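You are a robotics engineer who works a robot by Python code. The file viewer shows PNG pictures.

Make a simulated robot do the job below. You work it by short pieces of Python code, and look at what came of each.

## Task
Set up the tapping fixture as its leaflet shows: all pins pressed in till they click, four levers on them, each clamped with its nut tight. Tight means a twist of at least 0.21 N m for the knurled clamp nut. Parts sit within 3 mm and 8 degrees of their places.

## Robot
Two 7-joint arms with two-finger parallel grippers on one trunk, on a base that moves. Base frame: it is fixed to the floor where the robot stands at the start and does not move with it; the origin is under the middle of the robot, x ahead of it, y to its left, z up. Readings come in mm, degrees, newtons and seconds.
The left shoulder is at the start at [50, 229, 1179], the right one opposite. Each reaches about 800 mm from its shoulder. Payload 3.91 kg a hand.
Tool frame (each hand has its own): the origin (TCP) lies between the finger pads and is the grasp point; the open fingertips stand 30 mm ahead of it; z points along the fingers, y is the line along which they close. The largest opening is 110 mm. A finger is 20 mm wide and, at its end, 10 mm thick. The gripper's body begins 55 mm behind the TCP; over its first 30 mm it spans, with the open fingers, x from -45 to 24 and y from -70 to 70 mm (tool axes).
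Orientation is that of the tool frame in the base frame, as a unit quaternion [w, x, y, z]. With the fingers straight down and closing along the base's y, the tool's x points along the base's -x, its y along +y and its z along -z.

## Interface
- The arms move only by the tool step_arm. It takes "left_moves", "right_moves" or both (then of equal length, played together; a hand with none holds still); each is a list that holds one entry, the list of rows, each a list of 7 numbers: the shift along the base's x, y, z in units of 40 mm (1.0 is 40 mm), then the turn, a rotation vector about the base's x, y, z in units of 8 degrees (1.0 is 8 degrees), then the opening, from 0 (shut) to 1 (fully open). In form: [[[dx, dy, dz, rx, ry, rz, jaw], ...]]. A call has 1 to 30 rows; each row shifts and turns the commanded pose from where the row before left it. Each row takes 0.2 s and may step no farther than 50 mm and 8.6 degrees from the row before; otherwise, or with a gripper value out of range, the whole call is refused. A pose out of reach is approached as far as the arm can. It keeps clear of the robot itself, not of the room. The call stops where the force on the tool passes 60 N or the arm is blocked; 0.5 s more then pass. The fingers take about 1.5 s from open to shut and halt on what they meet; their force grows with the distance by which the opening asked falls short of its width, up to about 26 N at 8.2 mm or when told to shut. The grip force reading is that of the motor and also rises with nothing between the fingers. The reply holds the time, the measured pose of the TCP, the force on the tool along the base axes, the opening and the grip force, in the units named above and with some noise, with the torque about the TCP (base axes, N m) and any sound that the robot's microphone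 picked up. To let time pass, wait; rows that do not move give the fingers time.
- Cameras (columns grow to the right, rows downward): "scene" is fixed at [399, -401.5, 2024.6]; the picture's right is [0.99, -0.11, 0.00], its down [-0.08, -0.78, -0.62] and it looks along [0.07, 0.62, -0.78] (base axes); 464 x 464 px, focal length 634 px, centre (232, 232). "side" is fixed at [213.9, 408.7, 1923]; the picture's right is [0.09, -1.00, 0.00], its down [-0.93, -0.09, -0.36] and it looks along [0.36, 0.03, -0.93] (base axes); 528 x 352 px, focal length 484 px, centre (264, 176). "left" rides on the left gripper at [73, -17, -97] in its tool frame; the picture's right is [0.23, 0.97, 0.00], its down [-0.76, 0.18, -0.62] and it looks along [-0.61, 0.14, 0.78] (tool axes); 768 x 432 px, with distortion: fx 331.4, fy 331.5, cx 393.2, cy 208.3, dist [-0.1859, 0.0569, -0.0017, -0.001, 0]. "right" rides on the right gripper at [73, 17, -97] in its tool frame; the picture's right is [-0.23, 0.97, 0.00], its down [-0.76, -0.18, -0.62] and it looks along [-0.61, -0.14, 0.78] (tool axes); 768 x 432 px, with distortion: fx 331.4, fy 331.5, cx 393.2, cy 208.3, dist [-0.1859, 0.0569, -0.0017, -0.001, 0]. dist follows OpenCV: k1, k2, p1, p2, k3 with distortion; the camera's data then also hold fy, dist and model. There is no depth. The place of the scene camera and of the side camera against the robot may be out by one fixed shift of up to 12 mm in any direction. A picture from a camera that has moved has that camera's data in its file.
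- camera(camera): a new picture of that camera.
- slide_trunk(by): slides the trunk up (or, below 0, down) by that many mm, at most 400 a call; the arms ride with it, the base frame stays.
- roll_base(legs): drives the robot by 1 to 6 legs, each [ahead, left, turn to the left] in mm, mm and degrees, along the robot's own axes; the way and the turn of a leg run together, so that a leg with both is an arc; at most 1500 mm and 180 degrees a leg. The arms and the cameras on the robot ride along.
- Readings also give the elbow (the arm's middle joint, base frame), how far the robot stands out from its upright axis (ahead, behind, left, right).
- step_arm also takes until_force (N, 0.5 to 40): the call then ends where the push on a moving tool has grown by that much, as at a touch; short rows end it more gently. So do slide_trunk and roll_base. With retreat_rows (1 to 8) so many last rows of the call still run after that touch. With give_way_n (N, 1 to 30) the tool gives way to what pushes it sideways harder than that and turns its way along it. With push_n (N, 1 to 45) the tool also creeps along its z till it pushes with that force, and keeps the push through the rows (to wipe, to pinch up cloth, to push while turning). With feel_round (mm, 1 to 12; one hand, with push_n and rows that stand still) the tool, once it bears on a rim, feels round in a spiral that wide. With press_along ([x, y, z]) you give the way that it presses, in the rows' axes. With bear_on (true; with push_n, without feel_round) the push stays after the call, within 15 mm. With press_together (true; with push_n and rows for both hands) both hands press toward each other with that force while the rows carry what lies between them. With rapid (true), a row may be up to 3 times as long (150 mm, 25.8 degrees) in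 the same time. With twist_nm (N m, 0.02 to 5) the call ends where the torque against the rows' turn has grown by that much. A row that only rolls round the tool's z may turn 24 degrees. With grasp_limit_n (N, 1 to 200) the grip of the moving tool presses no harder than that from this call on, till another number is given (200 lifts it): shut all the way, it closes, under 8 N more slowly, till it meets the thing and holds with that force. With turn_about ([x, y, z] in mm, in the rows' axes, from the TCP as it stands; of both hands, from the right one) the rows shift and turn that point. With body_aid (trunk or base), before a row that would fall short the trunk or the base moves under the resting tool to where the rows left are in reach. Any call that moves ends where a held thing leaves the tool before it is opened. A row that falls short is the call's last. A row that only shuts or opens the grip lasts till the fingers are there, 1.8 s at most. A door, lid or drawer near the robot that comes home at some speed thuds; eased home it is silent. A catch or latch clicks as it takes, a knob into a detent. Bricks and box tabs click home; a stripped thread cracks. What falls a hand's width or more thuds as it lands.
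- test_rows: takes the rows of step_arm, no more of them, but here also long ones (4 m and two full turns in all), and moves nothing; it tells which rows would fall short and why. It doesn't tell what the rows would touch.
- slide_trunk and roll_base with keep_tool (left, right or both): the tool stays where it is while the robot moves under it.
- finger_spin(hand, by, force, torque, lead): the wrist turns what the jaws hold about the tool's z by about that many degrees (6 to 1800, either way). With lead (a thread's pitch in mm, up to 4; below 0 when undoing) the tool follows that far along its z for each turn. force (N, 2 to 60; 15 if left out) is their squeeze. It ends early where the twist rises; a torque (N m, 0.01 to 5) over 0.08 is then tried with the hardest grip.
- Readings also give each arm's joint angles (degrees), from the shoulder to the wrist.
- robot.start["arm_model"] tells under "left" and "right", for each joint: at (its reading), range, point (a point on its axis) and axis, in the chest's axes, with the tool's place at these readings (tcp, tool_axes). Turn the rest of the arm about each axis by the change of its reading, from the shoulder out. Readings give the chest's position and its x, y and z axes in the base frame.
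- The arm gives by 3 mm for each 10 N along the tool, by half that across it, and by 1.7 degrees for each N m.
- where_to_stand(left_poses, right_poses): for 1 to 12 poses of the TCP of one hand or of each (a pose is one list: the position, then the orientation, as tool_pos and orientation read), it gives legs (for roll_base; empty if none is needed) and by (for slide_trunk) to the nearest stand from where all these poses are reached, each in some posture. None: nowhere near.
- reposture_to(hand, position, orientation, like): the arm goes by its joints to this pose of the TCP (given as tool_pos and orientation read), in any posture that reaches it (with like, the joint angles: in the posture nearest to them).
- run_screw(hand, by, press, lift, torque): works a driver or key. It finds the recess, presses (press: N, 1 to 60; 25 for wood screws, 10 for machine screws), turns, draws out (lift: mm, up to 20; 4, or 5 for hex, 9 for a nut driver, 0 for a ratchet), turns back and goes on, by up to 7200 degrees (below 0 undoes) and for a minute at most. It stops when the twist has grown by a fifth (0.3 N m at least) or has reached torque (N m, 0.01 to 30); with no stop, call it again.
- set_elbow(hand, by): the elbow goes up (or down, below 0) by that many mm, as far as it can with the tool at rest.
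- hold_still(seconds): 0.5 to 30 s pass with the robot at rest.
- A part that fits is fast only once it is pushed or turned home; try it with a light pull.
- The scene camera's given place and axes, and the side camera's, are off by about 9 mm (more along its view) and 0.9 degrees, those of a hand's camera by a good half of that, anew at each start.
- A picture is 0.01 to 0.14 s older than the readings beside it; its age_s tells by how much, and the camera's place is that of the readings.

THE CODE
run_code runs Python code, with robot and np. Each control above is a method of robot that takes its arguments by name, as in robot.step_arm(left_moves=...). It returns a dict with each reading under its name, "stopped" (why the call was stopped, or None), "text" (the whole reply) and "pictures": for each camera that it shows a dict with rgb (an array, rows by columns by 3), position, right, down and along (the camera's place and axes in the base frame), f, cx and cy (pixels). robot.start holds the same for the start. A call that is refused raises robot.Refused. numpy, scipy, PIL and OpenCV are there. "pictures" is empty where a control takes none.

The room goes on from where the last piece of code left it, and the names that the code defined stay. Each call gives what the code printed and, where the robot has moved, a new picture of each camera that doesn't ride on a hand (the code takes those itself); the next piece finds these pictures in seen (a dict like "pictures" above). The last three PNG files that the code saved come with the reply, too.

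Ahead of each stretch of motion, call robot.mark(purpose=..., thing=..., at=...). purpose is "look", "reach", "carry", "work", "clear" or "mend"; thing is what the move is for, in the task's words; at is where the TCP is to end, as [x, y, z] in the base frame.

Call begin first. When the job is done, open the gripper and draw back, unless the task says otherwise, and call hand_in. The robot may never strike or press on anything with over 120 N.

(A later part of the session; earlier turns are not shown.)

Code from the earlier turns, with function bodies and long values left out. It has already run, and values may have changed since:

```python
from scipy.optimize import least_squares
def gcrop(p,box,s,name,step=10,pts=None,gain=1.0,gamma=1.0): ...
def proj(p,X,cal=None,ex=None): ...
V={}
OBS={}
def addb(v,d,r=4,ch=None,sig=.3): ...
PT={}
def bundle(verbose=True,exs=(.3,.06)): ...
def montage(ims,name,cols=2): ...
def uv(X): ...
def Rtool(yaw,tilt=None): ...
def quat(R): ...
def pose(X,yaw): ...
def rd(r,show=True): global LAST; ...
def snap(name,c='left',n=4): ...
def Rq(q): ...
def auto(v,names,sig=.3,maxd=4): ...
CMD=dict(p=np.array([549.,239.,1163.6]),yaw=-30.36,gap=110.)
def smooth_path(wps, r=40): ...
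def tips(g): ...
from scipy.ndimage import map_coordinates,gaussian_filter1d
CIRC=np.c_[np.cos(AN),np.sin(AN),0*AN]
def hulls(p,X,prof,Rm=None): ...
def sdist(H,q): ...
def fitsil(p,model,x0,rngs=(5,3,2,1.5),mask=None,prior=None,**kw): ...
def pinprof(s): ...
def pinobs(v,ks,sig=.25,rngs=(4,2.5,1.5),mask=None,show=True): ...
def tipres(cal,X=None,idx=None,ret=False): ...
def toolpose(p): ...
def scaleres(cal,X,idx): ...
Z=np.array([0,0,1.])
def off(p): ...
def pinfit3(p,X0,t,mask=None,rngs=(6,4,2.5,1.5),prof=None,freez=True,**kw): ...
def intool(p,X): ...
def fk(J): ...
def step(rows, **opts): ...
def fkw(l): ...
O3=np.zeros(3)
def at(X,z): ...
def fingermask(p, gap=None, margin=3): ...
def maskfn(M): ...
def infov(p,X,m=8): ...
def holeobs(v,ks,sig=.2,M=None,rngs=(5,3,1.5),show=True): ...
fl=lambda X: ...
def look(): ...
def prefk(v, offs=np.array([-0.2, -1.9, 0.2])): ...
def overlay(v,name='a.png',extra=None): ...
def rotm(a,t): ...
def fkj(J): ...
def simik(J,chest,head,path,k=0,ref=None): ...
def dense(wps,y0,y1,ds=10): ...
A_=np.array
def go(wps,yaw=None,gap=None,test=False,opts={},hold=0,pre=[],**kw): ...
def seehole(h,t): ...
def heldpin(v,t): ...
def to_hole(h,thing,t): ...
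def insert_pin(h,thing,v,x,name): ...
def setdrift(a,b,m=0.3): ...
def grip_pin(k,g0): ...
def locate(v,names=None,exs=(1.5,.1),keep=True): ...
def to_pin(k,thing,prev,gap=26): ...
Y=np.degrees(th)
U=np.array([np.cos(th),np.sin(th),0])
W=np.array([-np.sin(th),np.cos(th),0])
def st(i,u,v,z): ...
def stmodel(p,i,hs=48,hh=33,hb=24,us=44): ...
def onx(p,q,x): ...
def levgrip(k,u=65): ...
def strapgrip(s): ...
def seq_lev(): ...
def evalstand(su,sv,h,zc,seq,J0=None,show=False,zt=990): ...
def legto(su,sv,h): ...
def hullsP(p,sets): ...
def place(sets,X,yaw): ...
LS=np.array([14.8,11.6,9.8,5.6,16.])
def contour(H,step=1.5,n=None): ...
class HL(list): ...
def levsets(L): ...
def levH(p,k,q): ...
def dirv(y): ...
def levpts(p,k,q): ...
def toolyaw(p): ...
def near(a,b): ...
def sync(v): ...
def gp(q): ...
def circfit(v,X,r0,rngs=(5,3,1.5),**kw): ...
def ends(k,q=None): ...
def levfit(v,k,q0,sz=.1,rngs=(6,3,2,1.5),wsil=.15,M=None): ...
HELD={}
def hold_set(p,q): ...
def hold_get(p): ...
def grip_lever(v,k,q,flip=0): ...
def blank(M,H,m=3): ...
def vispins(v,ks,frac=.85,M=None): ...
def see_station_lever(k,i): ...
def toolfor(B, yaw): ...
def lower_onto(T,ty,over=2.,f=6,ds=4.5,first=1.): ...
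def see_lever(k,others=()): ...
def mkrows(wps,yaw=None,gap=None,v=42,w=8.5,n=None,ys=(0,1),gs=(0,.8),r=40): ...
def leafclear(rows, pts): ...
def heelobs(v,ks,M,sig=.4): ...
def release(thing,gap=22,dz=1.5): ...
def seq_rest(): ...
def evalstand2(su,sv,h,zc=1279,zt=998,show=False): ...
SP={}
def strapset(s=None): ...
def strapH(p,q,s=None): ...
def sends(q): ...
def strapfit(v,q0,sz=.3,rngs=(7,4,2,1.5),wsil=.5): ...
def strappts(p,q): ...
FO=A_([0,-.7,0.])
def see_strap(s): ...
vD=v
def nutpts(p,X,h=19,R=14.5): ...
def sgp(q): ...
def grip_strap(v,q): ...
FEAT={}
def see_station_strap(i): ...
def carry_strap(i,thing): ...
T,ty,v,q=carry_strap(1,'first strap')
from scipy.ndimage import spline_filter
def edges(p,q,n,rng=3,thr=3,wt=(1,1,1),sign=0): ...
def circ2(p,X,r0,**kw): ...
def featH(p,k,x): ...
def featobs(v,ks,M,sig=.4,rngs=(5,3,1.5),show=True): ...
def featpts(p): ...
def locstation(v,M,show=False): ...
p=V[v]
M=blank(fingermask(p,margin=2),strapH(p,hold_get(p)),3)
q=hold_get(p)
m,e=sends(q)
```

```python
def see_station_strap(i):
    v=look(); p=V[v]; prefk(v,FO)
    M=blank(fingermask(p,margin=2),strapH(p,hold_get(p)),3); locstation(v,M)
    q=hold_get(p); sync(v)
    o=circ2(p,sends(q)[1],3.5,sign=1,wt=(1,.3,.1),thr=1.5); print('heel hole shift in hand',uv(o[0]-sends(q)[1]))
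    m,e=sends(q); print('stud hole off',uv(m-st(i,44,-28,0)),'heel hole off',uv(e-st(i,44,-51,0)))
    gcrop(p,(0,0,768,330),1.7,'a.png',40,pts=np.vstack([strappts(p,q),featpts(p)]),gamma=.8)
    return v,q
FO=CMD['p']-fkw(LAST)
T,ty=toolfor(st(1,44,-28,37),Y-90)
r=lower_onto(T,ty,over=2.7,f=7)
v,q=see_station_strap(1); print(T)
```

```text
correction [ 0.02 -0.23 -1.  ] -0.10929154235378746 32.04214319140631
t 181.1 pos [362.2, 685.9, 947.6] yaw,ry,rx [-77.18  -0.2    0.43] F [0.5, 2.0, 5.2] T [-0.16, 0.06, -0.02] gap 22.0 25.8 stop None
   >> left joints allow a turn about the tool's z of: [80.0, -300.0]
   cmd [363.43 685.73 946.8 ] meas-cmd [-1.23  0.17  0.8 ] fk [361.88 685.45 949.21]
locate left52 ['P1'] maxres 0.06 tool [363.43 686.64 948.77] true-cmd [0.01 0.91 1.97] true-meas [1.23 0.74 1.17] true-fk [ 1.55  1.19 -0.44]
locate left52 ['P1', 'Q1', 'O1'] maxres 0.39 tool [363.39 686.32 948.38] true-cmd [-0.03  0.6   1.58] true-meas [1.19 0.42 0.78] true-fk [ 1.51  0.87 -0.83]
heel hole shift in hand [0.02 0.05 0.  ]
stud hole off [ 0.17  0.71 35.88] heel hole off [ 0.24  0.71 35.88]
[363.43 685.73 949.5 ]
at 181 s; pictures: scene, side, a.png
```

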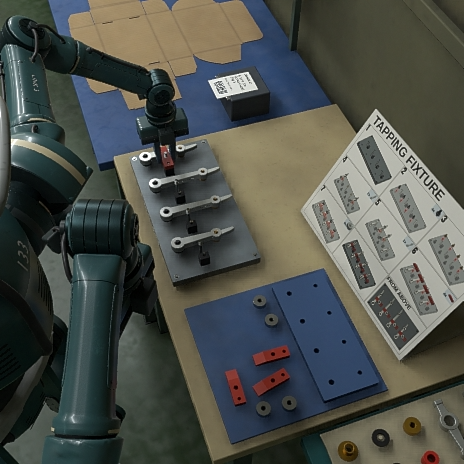

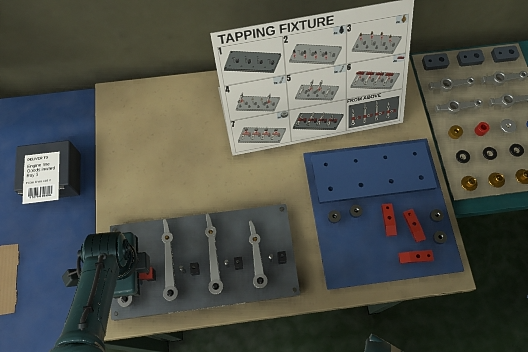

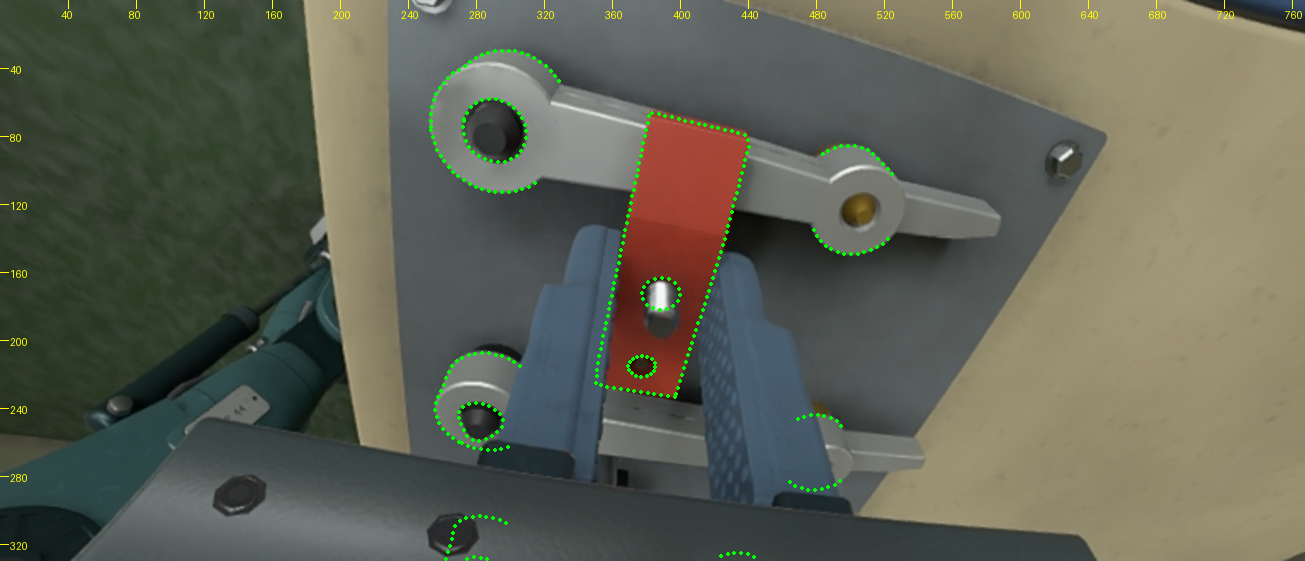

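```python
def strapholes(v,q):
    p=V[v]; o=[circ2(p,c,r,sign=1,wt=(1,.3,.1),thr=1.5) for c,r in zip(sends(q),(4.5,3.5))]
    d=o[1][0]-o[0][0]; print('spacing %.2f'%np.linalg.norm(d),[np.round(a[1:],2) for a in o])
    return np.r_[o[0][0],np.degrees(np.arctan2(d[1],d[0]))]
def grip_strap(v,q):
    sync(v); o=CMD['p']-fkw(LAST)
    d=sgp(q)-CMD['p']; dy=near(q[3]-CMD['yaw'],0); assert abs(dy)<3 and np.linalg.norm(d)<14
    step([(d*[1,1,.6],dy,32),(d*[0,0,.4],0,28),(O3,0,0)])
    v=look(); prefk(v,o); q2=strapfit(v,q,sz=.01,wsil=.1); q2=strapholes(v,q2); hold_set(V[v],q2); sync(v); HELD['yaw']*=.3
    gcrop(V[v],(290,40,500,260),2,'b.png',20,pts=strappts(V[v],q2),gamma=.8)
    assert 18<LAST['left_finger_gap']<23
    return v
def to_strap(s,thing,prev):
    global FO
    release(prev,30)
    T=sgp(SP[s])+[.2,1,0]
    robot.mark(purpose='reach',thing=thing,at=fl(T))
    go([at(CMD['p'],995),at(T,985),T+Z*9],yaw=SP[s][3],gap=38,r=32,ys=(.08,.85),gs=(.1,.5))
    FO=A_([.3,-1.5,-.3]); v=look(); prefk(v,FO); p=V[v]
    q=strapfit(v,SP[s],sz=.01,wsil=.15,rngs=(9,5,3,1.5)); print('grip in tool',intool(p,sgp(q)),near(q[3]-toolyaw(p),0)); strapholes(v,q)
    gcrop(p,(150,0,620,300),1.5,'c.png',40,pts=strappts(p,q),gamma=.8); return v,q
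v,q=to_strap('C','second strap','first strap')
v=grip_strap(v,q); FO=A_([1,-.3,-.3])
T,ty,v,q=carry_strap(2,'second strap')
```

```text
t 181.9 pos [363.4, 685.0, 946.5] yaw,ry,rx [-77.5   -0.16   0.02] F [-0.1, 0.5, 0.1] T [0.0, 0.0, 0.0] gap 29.8 0.0 stop None
   >> left joints allow a turn about the tool's z of: [80.0, -300.0]
   cmd [363.39 686.32 949.88] meas-cmd [ 0.01 -1.32 -3.38] fk [362.7  684.79 947.64]
t 186.0 pos [542.5, 164.6, 917.3] yaw,ry,rx [9.52 0.12 0.1 ] F [-0.5, -0.4, 1.0] T [0.02, 0.0, -0.03] gap 38.8 0.1 stop None
   >> left joints allow a turn about the tool's z of: [260.0, -90.0]
   cmd [543.89 163.82 915.97] meas-cmd [-1.39  0.78  1.33] J [69.4, 51.1, -94.1, 98.5, 73.8, -72.4, 84.8]
strap fit [-0.05 -1.83  0.   -0.14] [41, 29] 236 [0.08, 0.09, 0.28]
grip in tool [-0.98 -0.8  11.15] 0.02194534146639171
spacing 23.08 [array([ 4.5 , 61.  ,  0.06]), array([ 3.54, 43.  ,  0.05])]
t 187.1 pos [543.7, 163.5, 905.7] yaw,ry,rx [ 9.52  0.   -0.  ] F [0.9, -0.4, 2.6] T [-0.02, 0.01, 0.04] gap 22.0 25.8 stop None
   >> left joints allow a turn about the tool's z of: [260.0, -90.0]
   cmd [543.64 160.99 906.97] meas-cmd [ 0.06  2.51 -1.27] fk [544.05 163.64 907.24]
strap fit [ 1.12  1.45  0.   -0.3 ] [43, 30] 137 [0.1, 0.13, 0.39]
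spacing 23.14 [array([ 4.53, 65.  ,  0.06]), array([ 3.57, 45.  ,  0.06])]
held {'x': array([-0.44,  0.23, 20.46]), 'yaw': np.float64(-0.06786481508927977)}
[383.4  596.42 949.07] -77.30335131148091
t 190.8 pos [381.2, 598.5, 977.3] yaw,ry,rx [-77.34   0.04   0.32] F [0.0, 0.2, -1.6] T [0.02, 0.05, 0.05] gap 21.9 26.5 stop None
   >> left joints allow a turn about the tool's z of: [100.0, -240.0]
   cmd [383.4  596.42 978.07] meas-cmd [-2.2   2.08 -0.77] J [71.5, 128.9, -106.6, 113.1, 88.5, -56.9, -69.3]
locate left55 ['P2'] maxres 0.07 tool [381.8  598.63 977.43] true-cmd [-1.61  2.22 -0.63] true-meas [0.6  0.13 0.13] true-fk [ 0.79  0.7  -0.6 ]
locate left55 ['P2', 'Q2', 'O2', 'O3'] maxres 1.46 tool [381.79 598.54 976.96] true-cmd [-1.62  2.13 -1.11] true-meas [ 0.59  0.04 -0.34] true-fk [ 0.77  0.61 -1.07]
heel hole shift in hand [-0.04 -0.04  0.  ]
stud hole off [-1.04  2.56 64.89] heel hole off [-1.05  2.56 64.89]
at 191 s; pictures: scene, side, c.png, b.png, a.png
```

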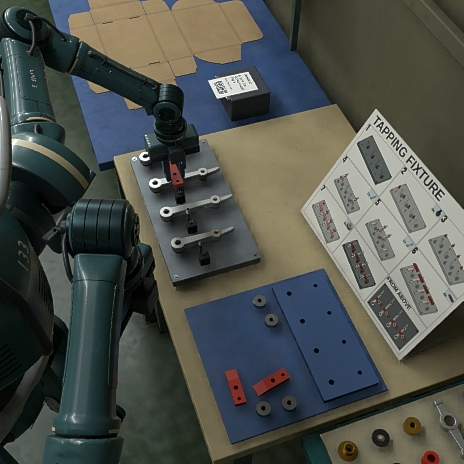

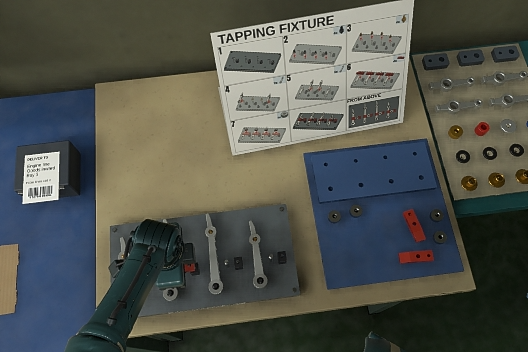

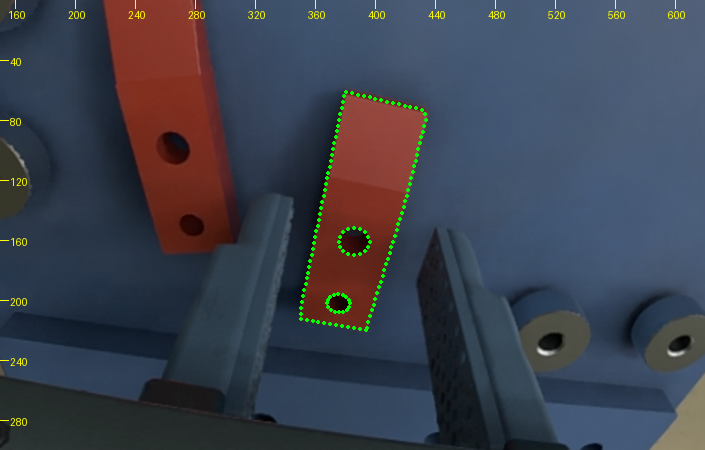

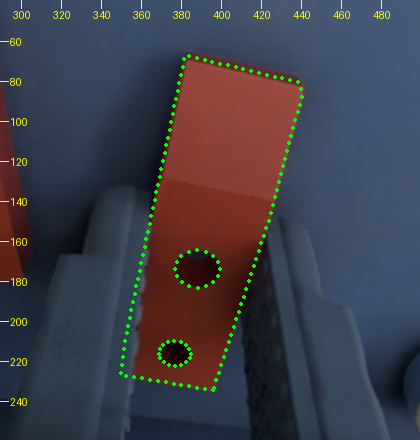

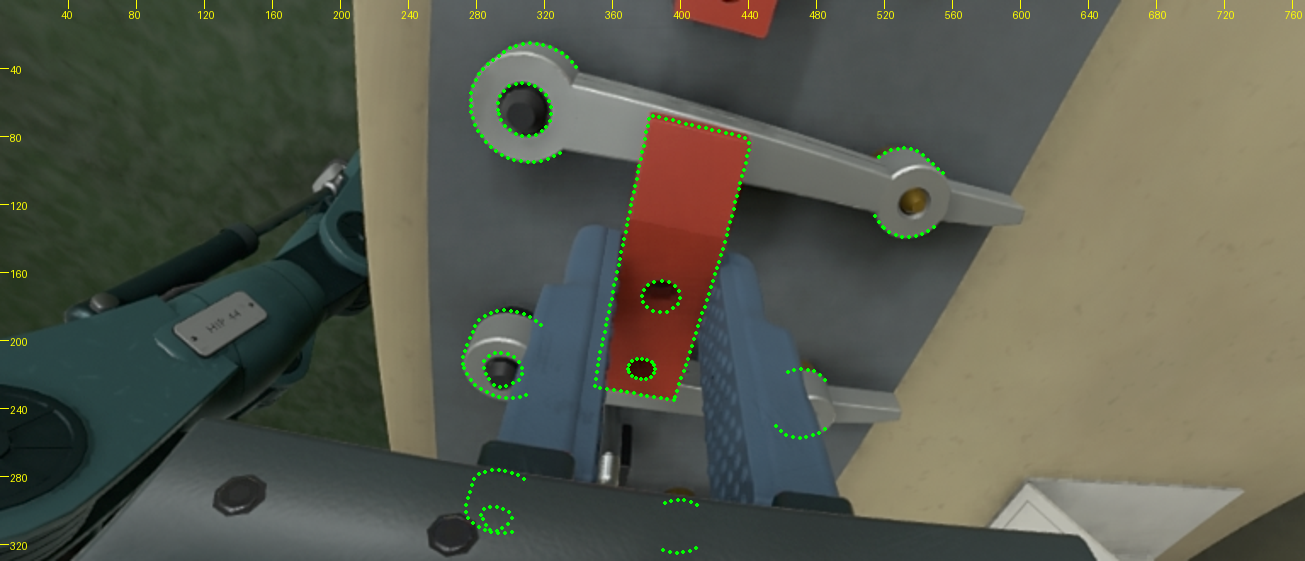

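```python
def seat_strap(i,T,ty):
    global FO
    d=T-CMD['p']
    if np.linalg.norm(d[:2])>1.1:
        FO=CMD['p']-fkw(LAST); d*=.85; d[2]=min(-.5,T[2]+26.3-CMD['p'][2])
        step([(d,near(ty-CMD['yaw'],0),0)]); see_station_strap(i)
    FO=CMD['p']-fkw(LAST)
    r=lower_onto(T,ty,over=3,f=7,first=.7)
    v,q=see_station_strap(i); print('left to go',CMD['p'][2]-T[2])
    assert CMD['p'][2]-T[2]<1.2
    return v,q
v,q=seat_strap(2,T,ty)
```

```text
t 191.4 pos [382.4, 596.2, 974.8] yaw,ry,rx [-77.25   0.04   0.32] F [-0.3, 0.2, -0.5] T [-0.03, 0.01, 0.01] gap 21.9 26.4 stop None
   >> left joints allow a turn about the tool's z of: [100.0, -240.0]
   cmd [383.16 596.74 975.37] meas-cmd [-0.76 -0.54 -0.57] fk [382.48 596.3  975.76]
locate left56 ['P2'] maxres 0.02 tool [383.32 596.57 974.8 ] true-cmd [ 0.16 -0.16 -0.57] true-meas [ 0.92  0.37 -0.  ] true-fk [ 0.84  0.27 -0.96]
locate left56 ['P2', 'Q2', 'O2', 'O3'] maxres 1.68 tool [383.31 596.55 974.65] true-cmd [ 0.15 -0.18 -0.71] true-meas [ 0.91  0.35 -0.15] true-fk [ 0.83  0.25 -1.1 ]
heel hole shift in hand [-0.03 -0.08  0.  ]
stud hole off [ 0.01  0.23 62.59] heel hole off [ 0.06  0.23 62.59]
correction [ 0.06 -0.15 -0.7 ] -0.12443265182889718 27.887165005910152
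t 193.3 pos [384.5, 598.0, 958.1] yaw,ry,rx [-77.25   0.04   0.32] F [0.4, 0.2, 1.4] T [-0.02, -0.02, -0.01] gap 21.9 26.1 stop stopped in row 7 (left hand): the force on the tool changed by as much as was asked; the commanded pose now lies on the row's line, as far along as the tool got
   >> left joints allow a turn about the tool's z of: [100.0, -240.0] | stopped in row 7 (left hand): the force on the tool changed by as much as was asked; the commanded pose now lies on the row's line, as far along as the tool got
   cmd [384.5 598.  958.1] meas-cmd [0. 0. 0.] fk [383.65 595.93 958.71]
locate left57 ['P2'] maxres 0.01 tool [384.28 596.27 957.59] true-cmd [-0.22 -1.73 -0.51] true-meas [-0.22 -1.73 -0.51] true-fk [ 0.64  0.34 -1.12]
locate left57 ['P2', 'Q2', 'O2'] maxres 0.56 tool [384.45 596.58 958.05] true-cmd [-0.05 -1.42 -0.05] true-meas [-0.05 -1.42 -0.05] true-fk [ 0.8   0.65 -0.66]
heel hole shift in hand [-0.03 -0.08  0.  ]
stud hole off [ 1.15  0.04 45.98] heel hole off [ 1.17  0.04 45.98]
left to go 8.984385047562682
Traceback (most recent call last):
  File "code70", line 13, in <module>
    v,q=seat_strap(2,T,ty)
        ~~~~~~~~~~^^^^^^^^
  File "code70", line 11, in seat_strap
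    assert CMD['p'][2]-T[2]<1.2
           ^^^^^^^^^^^^^^^^^^^^
AssertionError
at 193 s; pictures: scene, side, a.png
```

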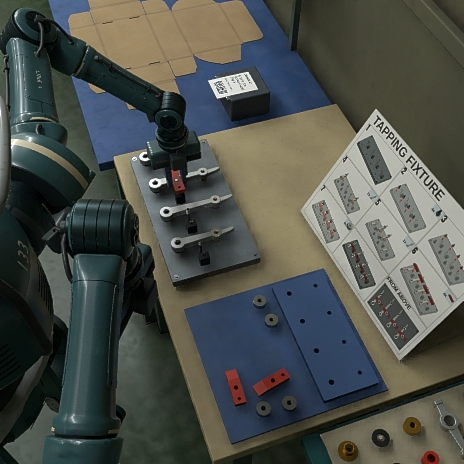

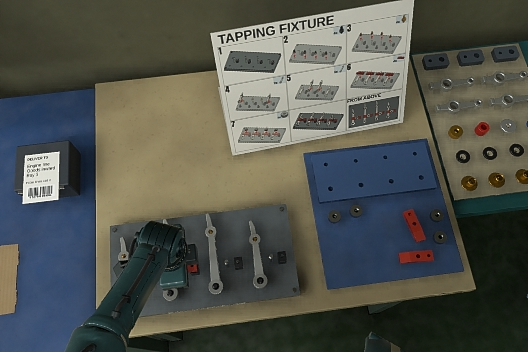

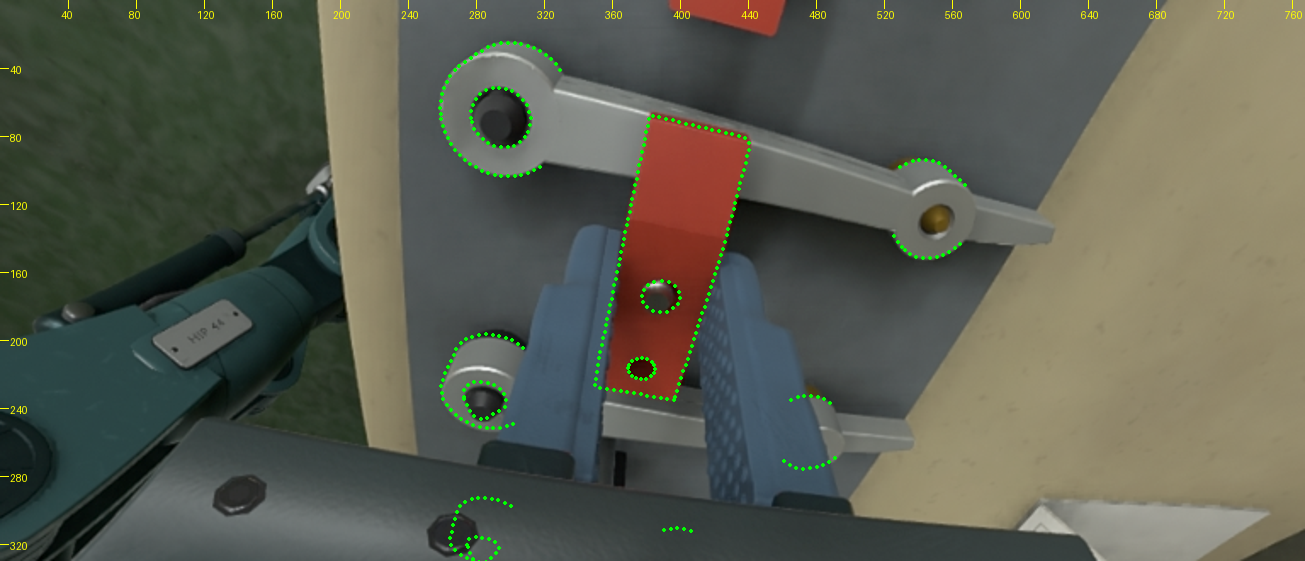

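```python
gcrop(V[v],(360,150,420,230),10,'b.png',pts=proj(V[v],st(2,44,-28,49.2)+3.1*CIRC[::3]),gamma=.7)
r=lower_onto(T,ty,over=3,f=9,first=0.,ds=4)
v,q=see_station_strap(2); print('left to go',CMD['p'][2]-T[2])
```

```text
correction [-1.06  0.07 -0.  ] -0.0601195162941508 11.984385047562682
t 194.5 pos [384.0, 597.7, 958.0] yaw,ry,rx [-77.25   0.04   0.32] F [-0.6, -0.1, -1.3] T [-0.01, -0.05, -0.01] gap 21.9 26.4 stop stopped in row 4 (left hand): the force on the tool changed by as much as was asked; the commanded pose now lies on the row's line, as far along as the tool got
   >> left joints allow a turn about the tool's z of: [100.0, -240.0] | stopped in row 4 (left hand): the force on the tool changed by as much as was asked; the commanded pose now lies on the row's line, as far along as the tool got
   cmd [384.  597.7 958. ] meas-cmd [0. 0. 0.] fk [383.26 596.   958.82]
locate left58 ['P2'] maxres 0.01 tool [383.96 596.2  957.75] true-cmd [-0.04 -1.5  -0.25] true-meas [-0.04 -1.5  -0.25] true-fk [ 0.7   0.21 -1.07]
locate left58 ['P2', 'Q2', 'O2'] maxres 0.54 tool [384.09 596.42 958.06] true-cmd [ 0.09 -1.28  0.06] true-meas [ 0.09 -1.28  0.06] true-fk [ 0.84  0.43 -0.76]
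heel hole shift in hand [-0.02 -0.08  0.  ]
stud hole off [ 0.75 -0.04 45.99] heel hole off [ 0.77 -0.04 45.99]
left to go 8.994930051073197
at 195 s; pictures: scene, side, b.png, a.png
```

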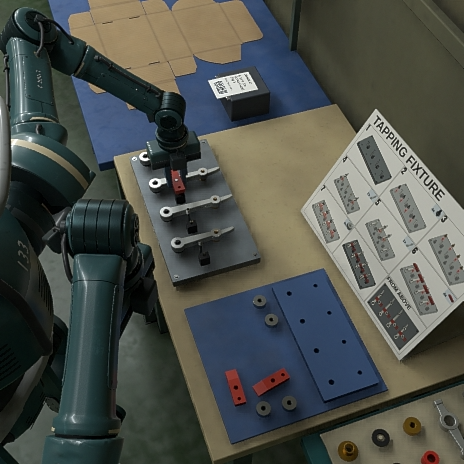

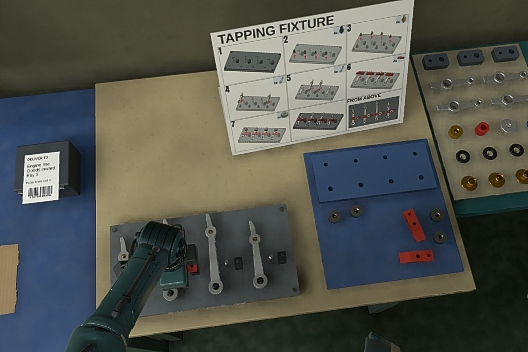

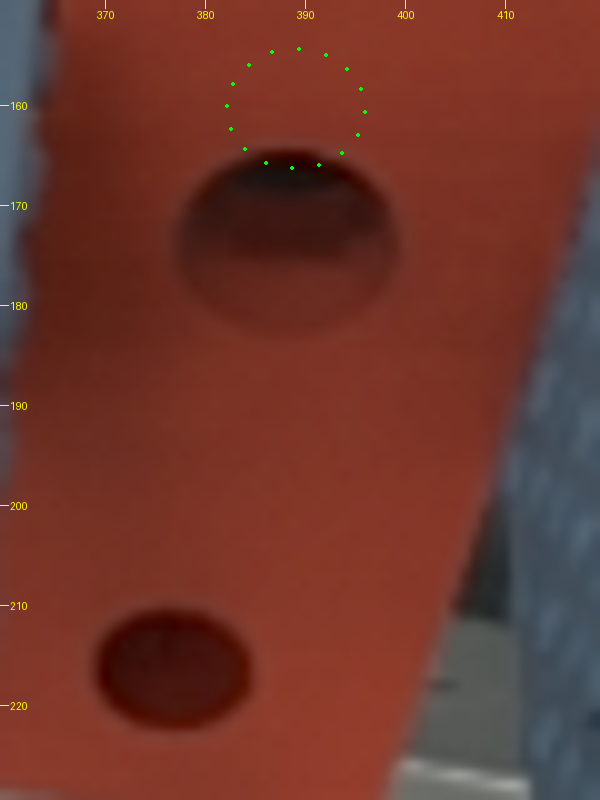

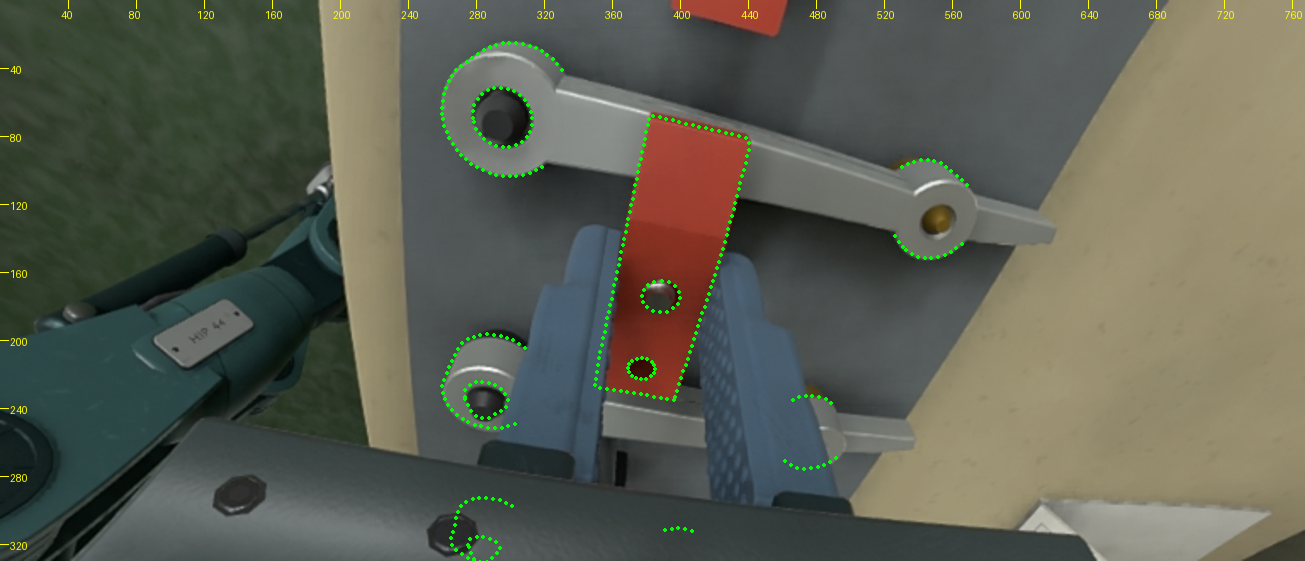

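```python
ims=[]
for vv,i in (('left58',2),('left57',2),('left52',1)):
    ims.append(gcrop(V[vv],(365,155,410,230),11,None,pts=proj(V[vv],st(i,44,-28,49.2)+3.1*CIRC[::3]),gamma=.7))
montage(ims,'b.png',3)
```

```text
at 195 s; pictures: b.png
```

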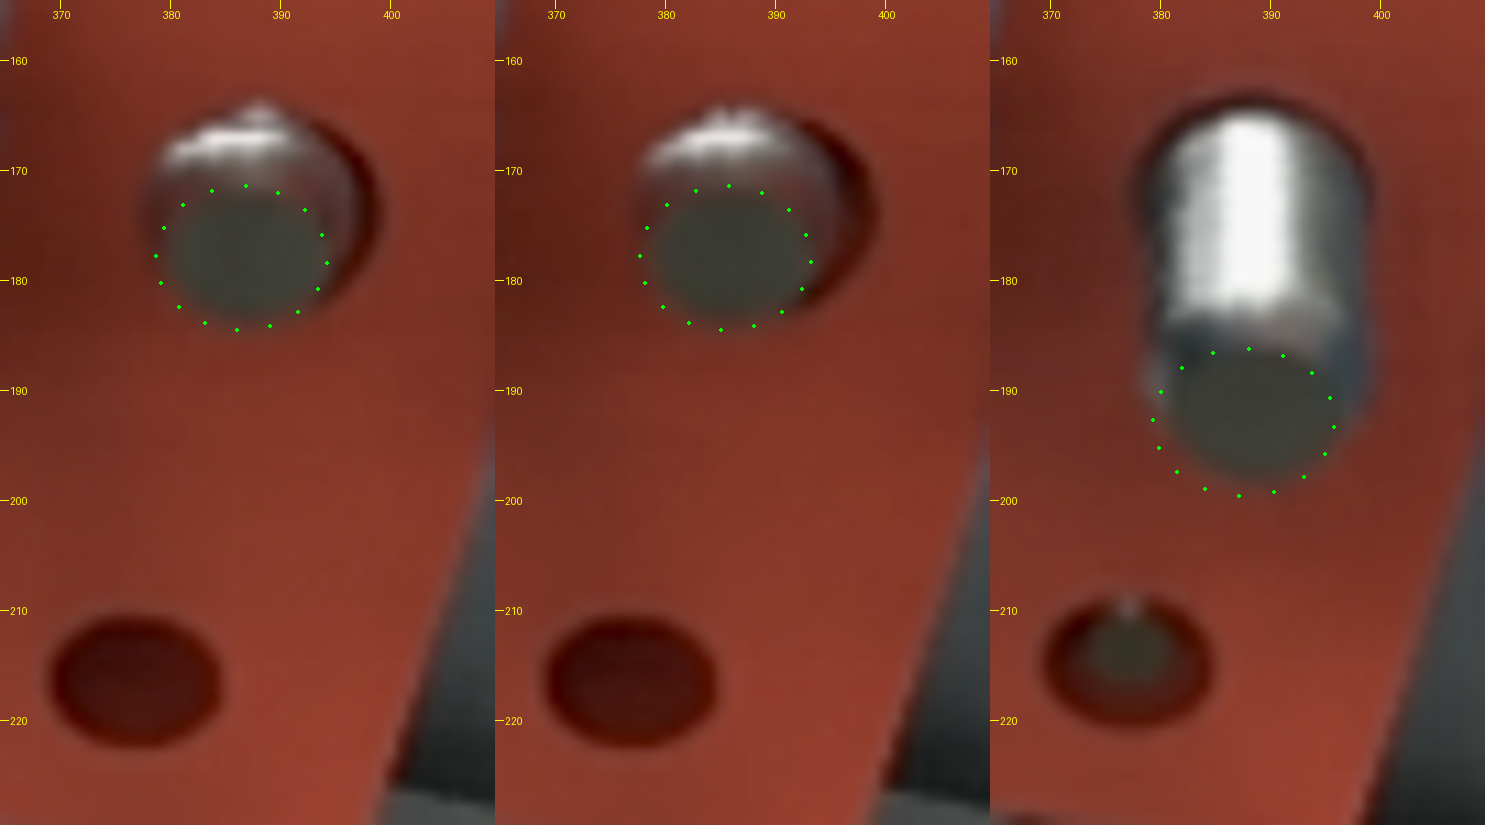

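```python
robot.mark(purpose='mend',thing='second strap',at=fl(T))
FO=CMD['p']-fkw(LAST)
step([(-U*.75+Z*.5,0,0)]); v,q=see_station_strap(2)
r=lower_onto(T,ty,over=3,f=8,first=0.,ds=4)
v,q=see_station_strap(2); print('left to go',CMD['p'][2]-T[2])
```

```text
t 195.0 pos [381.8, 595.6, 958.5] yaw,ry,rx [-77.25   0.04   0.32] F [-0.2, -0.4, -0.9] T [-0.01, -0.01, 0.01] gap 21.9 26.2 stop None
   >> left joints allow a turn about the tool's z of: [100.0, -240.0]
   cmd [383.36 596.26 958.56] meas-cmd [-1.56 -0.66 -0.06] fk [382.42 595.93 959.12]
locate left59 ['P2'] maxres 0.00 tool [383.21 596.32 958.38] true-cmd [-0.15  0.06 -0.18] true-meas [ 1.41  0.72 -0.12] true-fk [ 0.79  0.39 -0.74]
locate left59 ['P2', 'Q2', 'O2'] maxres 0.44 tool [383.28 596.39 958.38] true-cmd [-0.08  0.13 -0.18] true-meas [ 1.48  0.79 -0.12] true-fk [ 0.86  0.46 -0.74]
heel hole shift in hand [-0.02 -0.09  0.  ]
stud hole off [-0.07  0.1  46.31] heel hole off [-0.04  0.1  46.31]
correction [ 0.12 -0.   -0.  ] -0.06763482339886195 12.315808074269285
t 196.2 pos [381.8, 595.4, 958.2] yaw,ry,rx [-77.25   0.04   0.32] F [-0.1, -0.2, -1.3] T [-0.02, -0.07, 0.0] gap 21.9 26.0 stop stopped in row 4 (left hand): the force on the tool changed by as much as was asked; the commanded pose now lies on the row's line, as far along as the tool got
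   >> left joints allow a turn about the tool's z of: [100.0, -240.0] | stopped in row 4 (left hand): the force on the tool changed by as much as was asked; the commanded pose now lies on the row's line, as far along as the tool got
   cmd [381.8 595.4 958.2] meas-cmd [0. 0. 0.] fk [381.87 595.63 958.67]
locate left60 ['P2'] maxres 0.03 tool [383.14 596.11 957.84] true-cmd [ 1.34  0.71 -0.36] true-meas [ 1.34  0.71 -0.36] true-fk [ 1.27  0.48 -0.83]
locate left60 ['P2', 'Q2', 'O2'] maxres 0.44 tool [383.25 596.27 958.1 ] true-cmd [ 1.45  0.87 -0.1 ] true-meas [ 1.45  0.87 -0.1 ] true-fk [ 1.38  0.64 -0.57]
heel hole shift in hand [-0.02 -0.09  0.  ]
stud hole off [-0.12 -0.01 46.03] heel hole off [-0.08 -0.01 46.03]
left to go 9.032950217577422
at 196 s; pictures: scene, side, a.png
```

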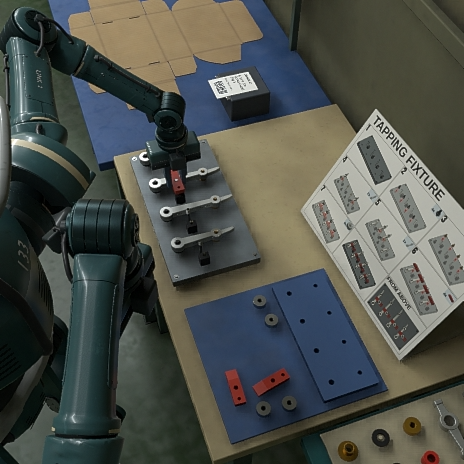

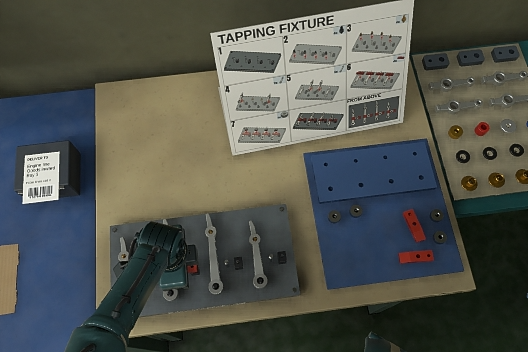

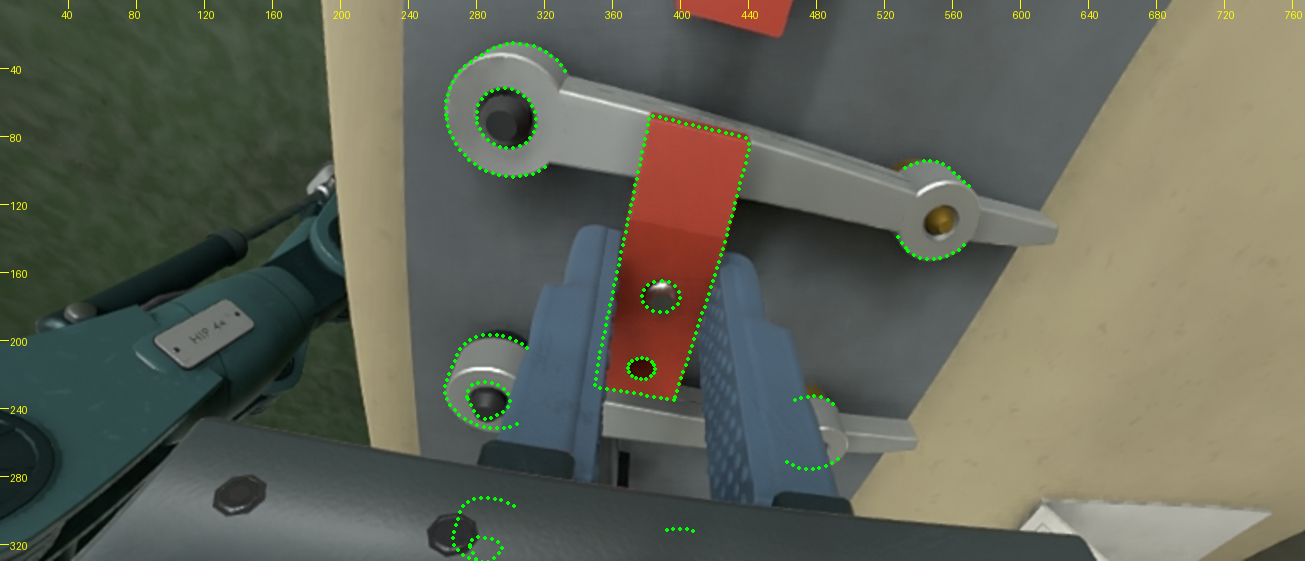

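```python
lst=[('left21',3),('left24',2),('left43',2),('left43',3),('left47',2),('left39',3),('left39',4),('left47',1),('left30',1),('left35',1),('left39',2),('left24',1)]
ims=[]
for vv,i in lst:
    c=proj(V[vv],st(i,44,-51,31))[0].round().astype(int)
    ims.append(gcrop(V[vv],(c[0]-18,max(c[1]-18,0),c[0]+18,max(c[1]-18,0)+36),10,None,gamma=.6,pts=proj(V[vv],np.vstack([st(i,44,-51,34)+1.8*CIRC[::6],st(i,44,-51,25)+3*CIRC[::6]]))))
montage(ims,'a.png',4)
```

```text
at 196 s; pictures: a.png
```

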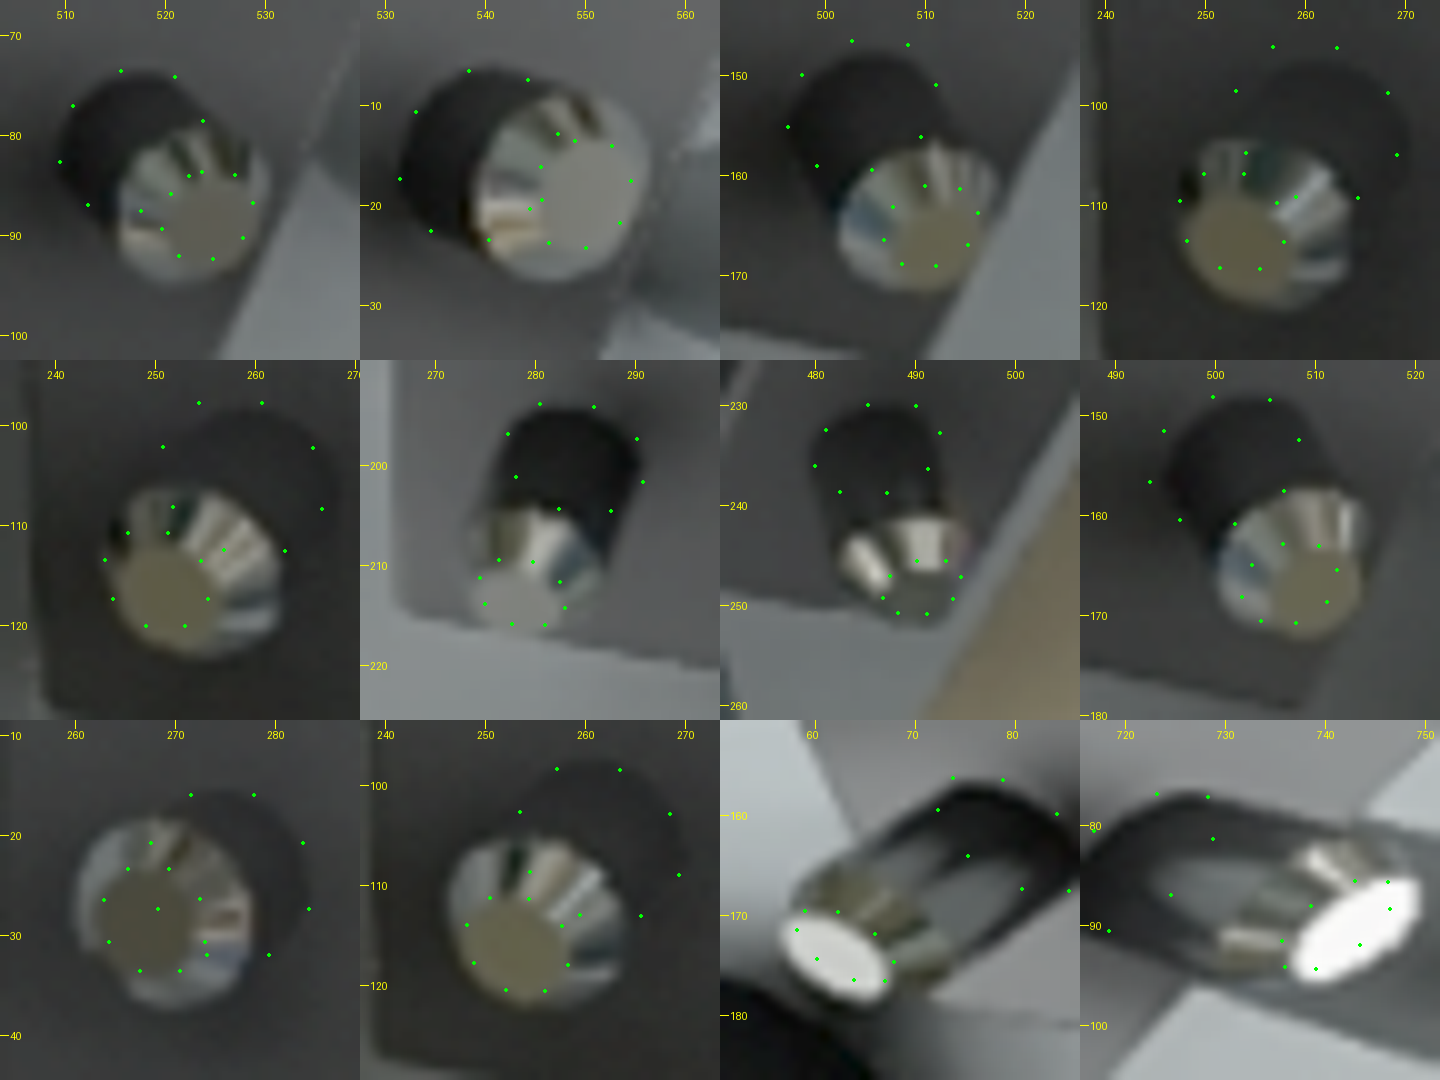

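```python
T=T+W*.6
FO=CMD['p']-fkw(LAST)
r=lower_onto(T,ty,over=3,f=8,first=-.4,ds=4)
v,q=see_station_strap(2); print('left to go',CMD['p'][2]-T[2])
montage([gcrop(V[vv],(365,155,410,230),9,None,pts=proj(V[vv],st(i,44,-28,49.2)+3.1*CIRC[::3]),gamma=.7) for vv,i in (('left60',2),(v,2),('left52',1))],'b.png',3)
```

```text
correction [0.18 0.71 0.4 ] -0.09285526160653035 12.432950217577423
t 197.6 pos [383.1, 596.5, 947.4] yaw,ry,rx [-77.25  -0.23   0.11] F [2.4, -2.9, -0.1] T [-0.12, -0.02, 0.0] gap 21.9 25.4 stop None
   >> left joints allow a turn about the tool's z of: [100.0, -240.0]
   cmd [383.27 597.   946.07] meas-cmd [-0.17 -0.5   1.33] fk [381.9  595.8  947.79]
locate left61 ['P2'] maxres 0.01 tool [383.09 596.26 947.31] true-cmd [-0.19 -0.74  1.24] true-meas [-0.01 -0.24 -0.09] true-fk [ 1.19  0.46 -0.48]
locate left61 ['P2', 'Q2', 'O2'] maxres 0.42 tool [383.16 596.34 947.26] true-cmd [-0.11 -0.66  1.19] true-meas [ 0.06 -0.16 -0.14] true-fk [ 1.26  0.54 -0.53]
heel hole shift in hand [-0.   -0.18  0.  ]
stud hole off [-0.17 -0.01 35.19] heel hole off [-0.16 -0.01 35.19]
left to go -1.8060565006190927
at 198 s; pictures: scene, side, a.png, b.png
```

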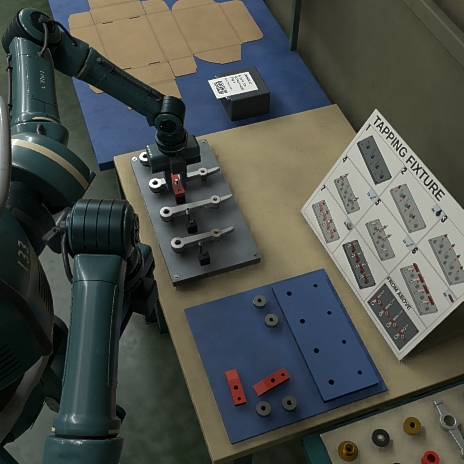

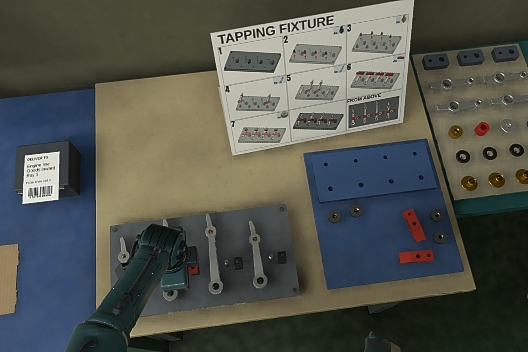

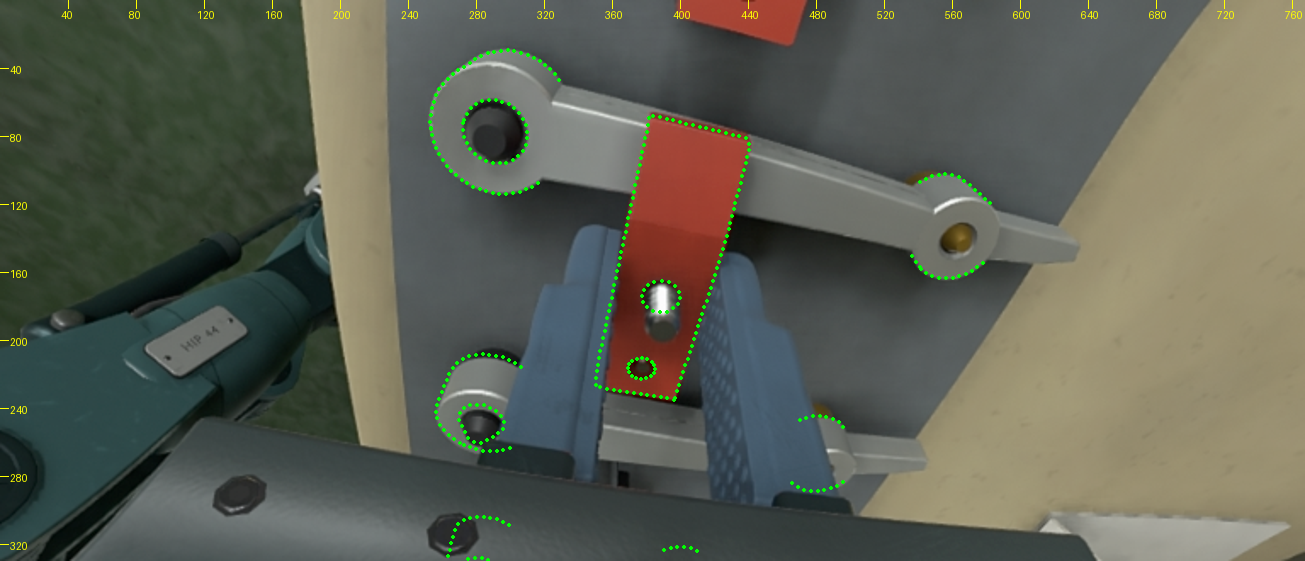

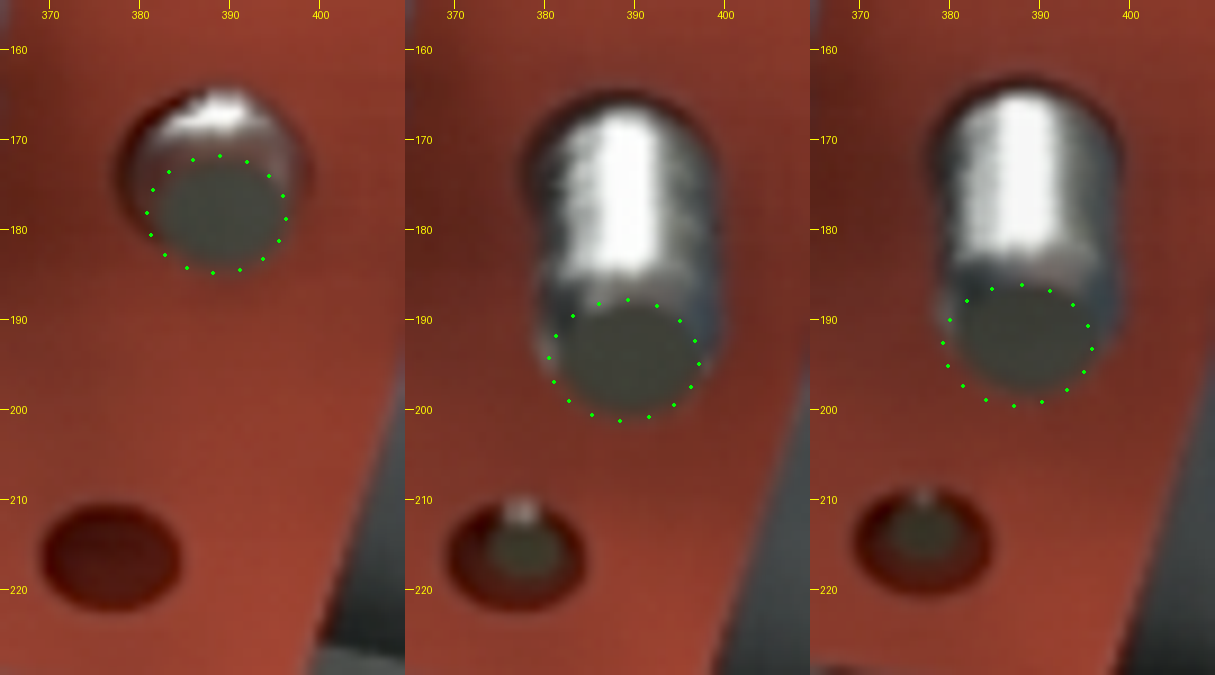

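```python
def carry_strap(i,thing):
    T,ty=toolfor(st(i,44,-27.55,36),Y-90); print(T,ty)
    robot.mark(purpose='carry',thing=thing,at=fl(T))
    go([at(CMD['p'],995),at(T,1002),T+Z*30],yaw=ty,r=36,ys=(.08,.9))
    return (T,ty)+see_station_strap(i)
def seat_strap(i,T,ty):
    global FO,v,q
    d=T-CMD['p']
    if np.linalg.norm(d[:2])>1.1:
        FO=CMD['p']-fkw(LAST); d*=.85; d[2]=min(-.5,T[2]+27-CMD['p'][2])
        step([(d,near(ty-CMD['yaw'],0),0)]); see_station_strap(i)
    FO=CMD['p']-fkw(LAST)
    r=lower_onto(T+Z*12,ty,over=0,f=7,first=.7)      # onto the stud, to just above the heel pin
    v,q=see_station_strap(i); assert CMD['p'][2]-T[2]<16
    FO=CMD['p']-fkw(LAST)
    r=lower_onto(T,ty,over=2.3,f=8,first=.3,ds=4)
    v,q=see_station_strap(i); print('left to go',CMD['p'][2]-T[2])
    montage([gcrop(V[vv],(365,155,410,230),6,None,gamma=.7) for vv in (v,'left52')],'b.png',2)
    assert CMD['p'][2]-T[2]<1.5
v,q=to_strap('B','third strap','second strap')
v=grip_strap(v,q); FO=A_([1,.3,-.6])
T,ty,v,q=carry_strap(3,'third strap')
```

```text
t 198.4 pos [382.3, 597.4, 947.7] yaw,ry,rx [-77.25  -0.23   0.11] F [0.4, -0.2, 0.1] T [-0.01, 0.0, 0.0] gap 29.7 0.1 stop None
   >> left joints allow a turn about the tool's z of: [100.0, -240.0]
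   cmd [383.16 596.34 948.76] meas-cmd [-0.86  1.06 -1.06] fk [381.04 597.21 948.72]
t 202.4 pos [535.7, 109.6, 915.3] yaw,ry,rx [24.49  0.34 -0.07] F [0.2, -0.6, -0.1] T [-0.03, -0.01, 0.0] gap 38.8 0.0 stop None
   >> left joints allow a turn about the tool's z of: [270.0, -70.0]
   cmd [535.13 109.22 915.98] meas-cmd [ 0.57  0.38 -0.68] J [69.5, 42.0, -93.4, 94.1, 73.4, -74.4, 104.1]
strap fit [-0.27 -1.63  0.   -0.47] [41, 29] 258 [0.1, 0.1, 0.33]
grip in tool [-0.23  0.16  9.76] -0.28218985215232806
spacing 23.09 [array([ 4.51, 62.  ,  0.07]), array([ 3.53, 43.  ,  0.05])]
t 203.6 pos [535.9, 109.0, 905.7] yaw,ry,rx [23.9   0.25  0.06] F [0.1, 0.5, -0.7] T [0.03, 0.01, 0.03] gap 21.5 25.6 stop None
   >> left joints allow a turn about the tool's z of: [270.0, -70.0]
   cmd [534.67 106.59 906.98] meas-cmd [ 1.23  2.41 -1.28] fk [535.01 107.77 907.39]
strap fit [ 0.62 -0.04  0.   -0.01] [43, 30] 162 [0.11, 0.11, 0.57]
spacing 23.11 [array([ 4.52, 65.  ,  0.07]), array([ 3.55, 45.  ,  0.05])]
held {'x': array([-0.07,  0.18, 20.61]), 'yaw': np.float64(0.2716826972055628)}
[403.63 506.76 948.21] -77.40521556516937
t 207.5 pos [403.1, 508.1, 978.1] yaw,ry,rx [-77.25  -0.21   0.27] F [0.2, 0.1, -0.6] T [0.01, -0.02, 0.02] gap 21.9 26.5 stop None
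   >> left joints allow a turn about the tool's z of: [120.0, -220.0]
   cmd [403.63 506.76 978.21] meas-cmd [-0.53  1.34 -0.11] J [71.9, 121.3, -104.4, 124.4, 79.8, -60.1, -47.6]
locate left64 ['P3'] maxres 0.06 tool [403.81 509.1  977.57] true-cmd [ 0.18  2.34 -0.64] true-meas [ 0.71  1.   -0.53] true-fk [ 0.45  1.03 -0.79]
locate left64 ['P3', 'Q3', 'O3', 'O4'] maxres 1.82 tool [403.84 508.88 977.61] true-cmd [ 0.21  2.11 -0.6 ] true-meas [ 0.74  0.78 -0.49] true-fk [ 0.48  0.8  -0.75]
heel hole shift in hand [ 0.06 -0.03  0.  ]
stud hole off [ 0.81  2.58 65.4 ] heel hole off [ 0.8   2.58 65.4 ]
at 207 s; pictures: scene, side, c.png, b.png, a.png
```

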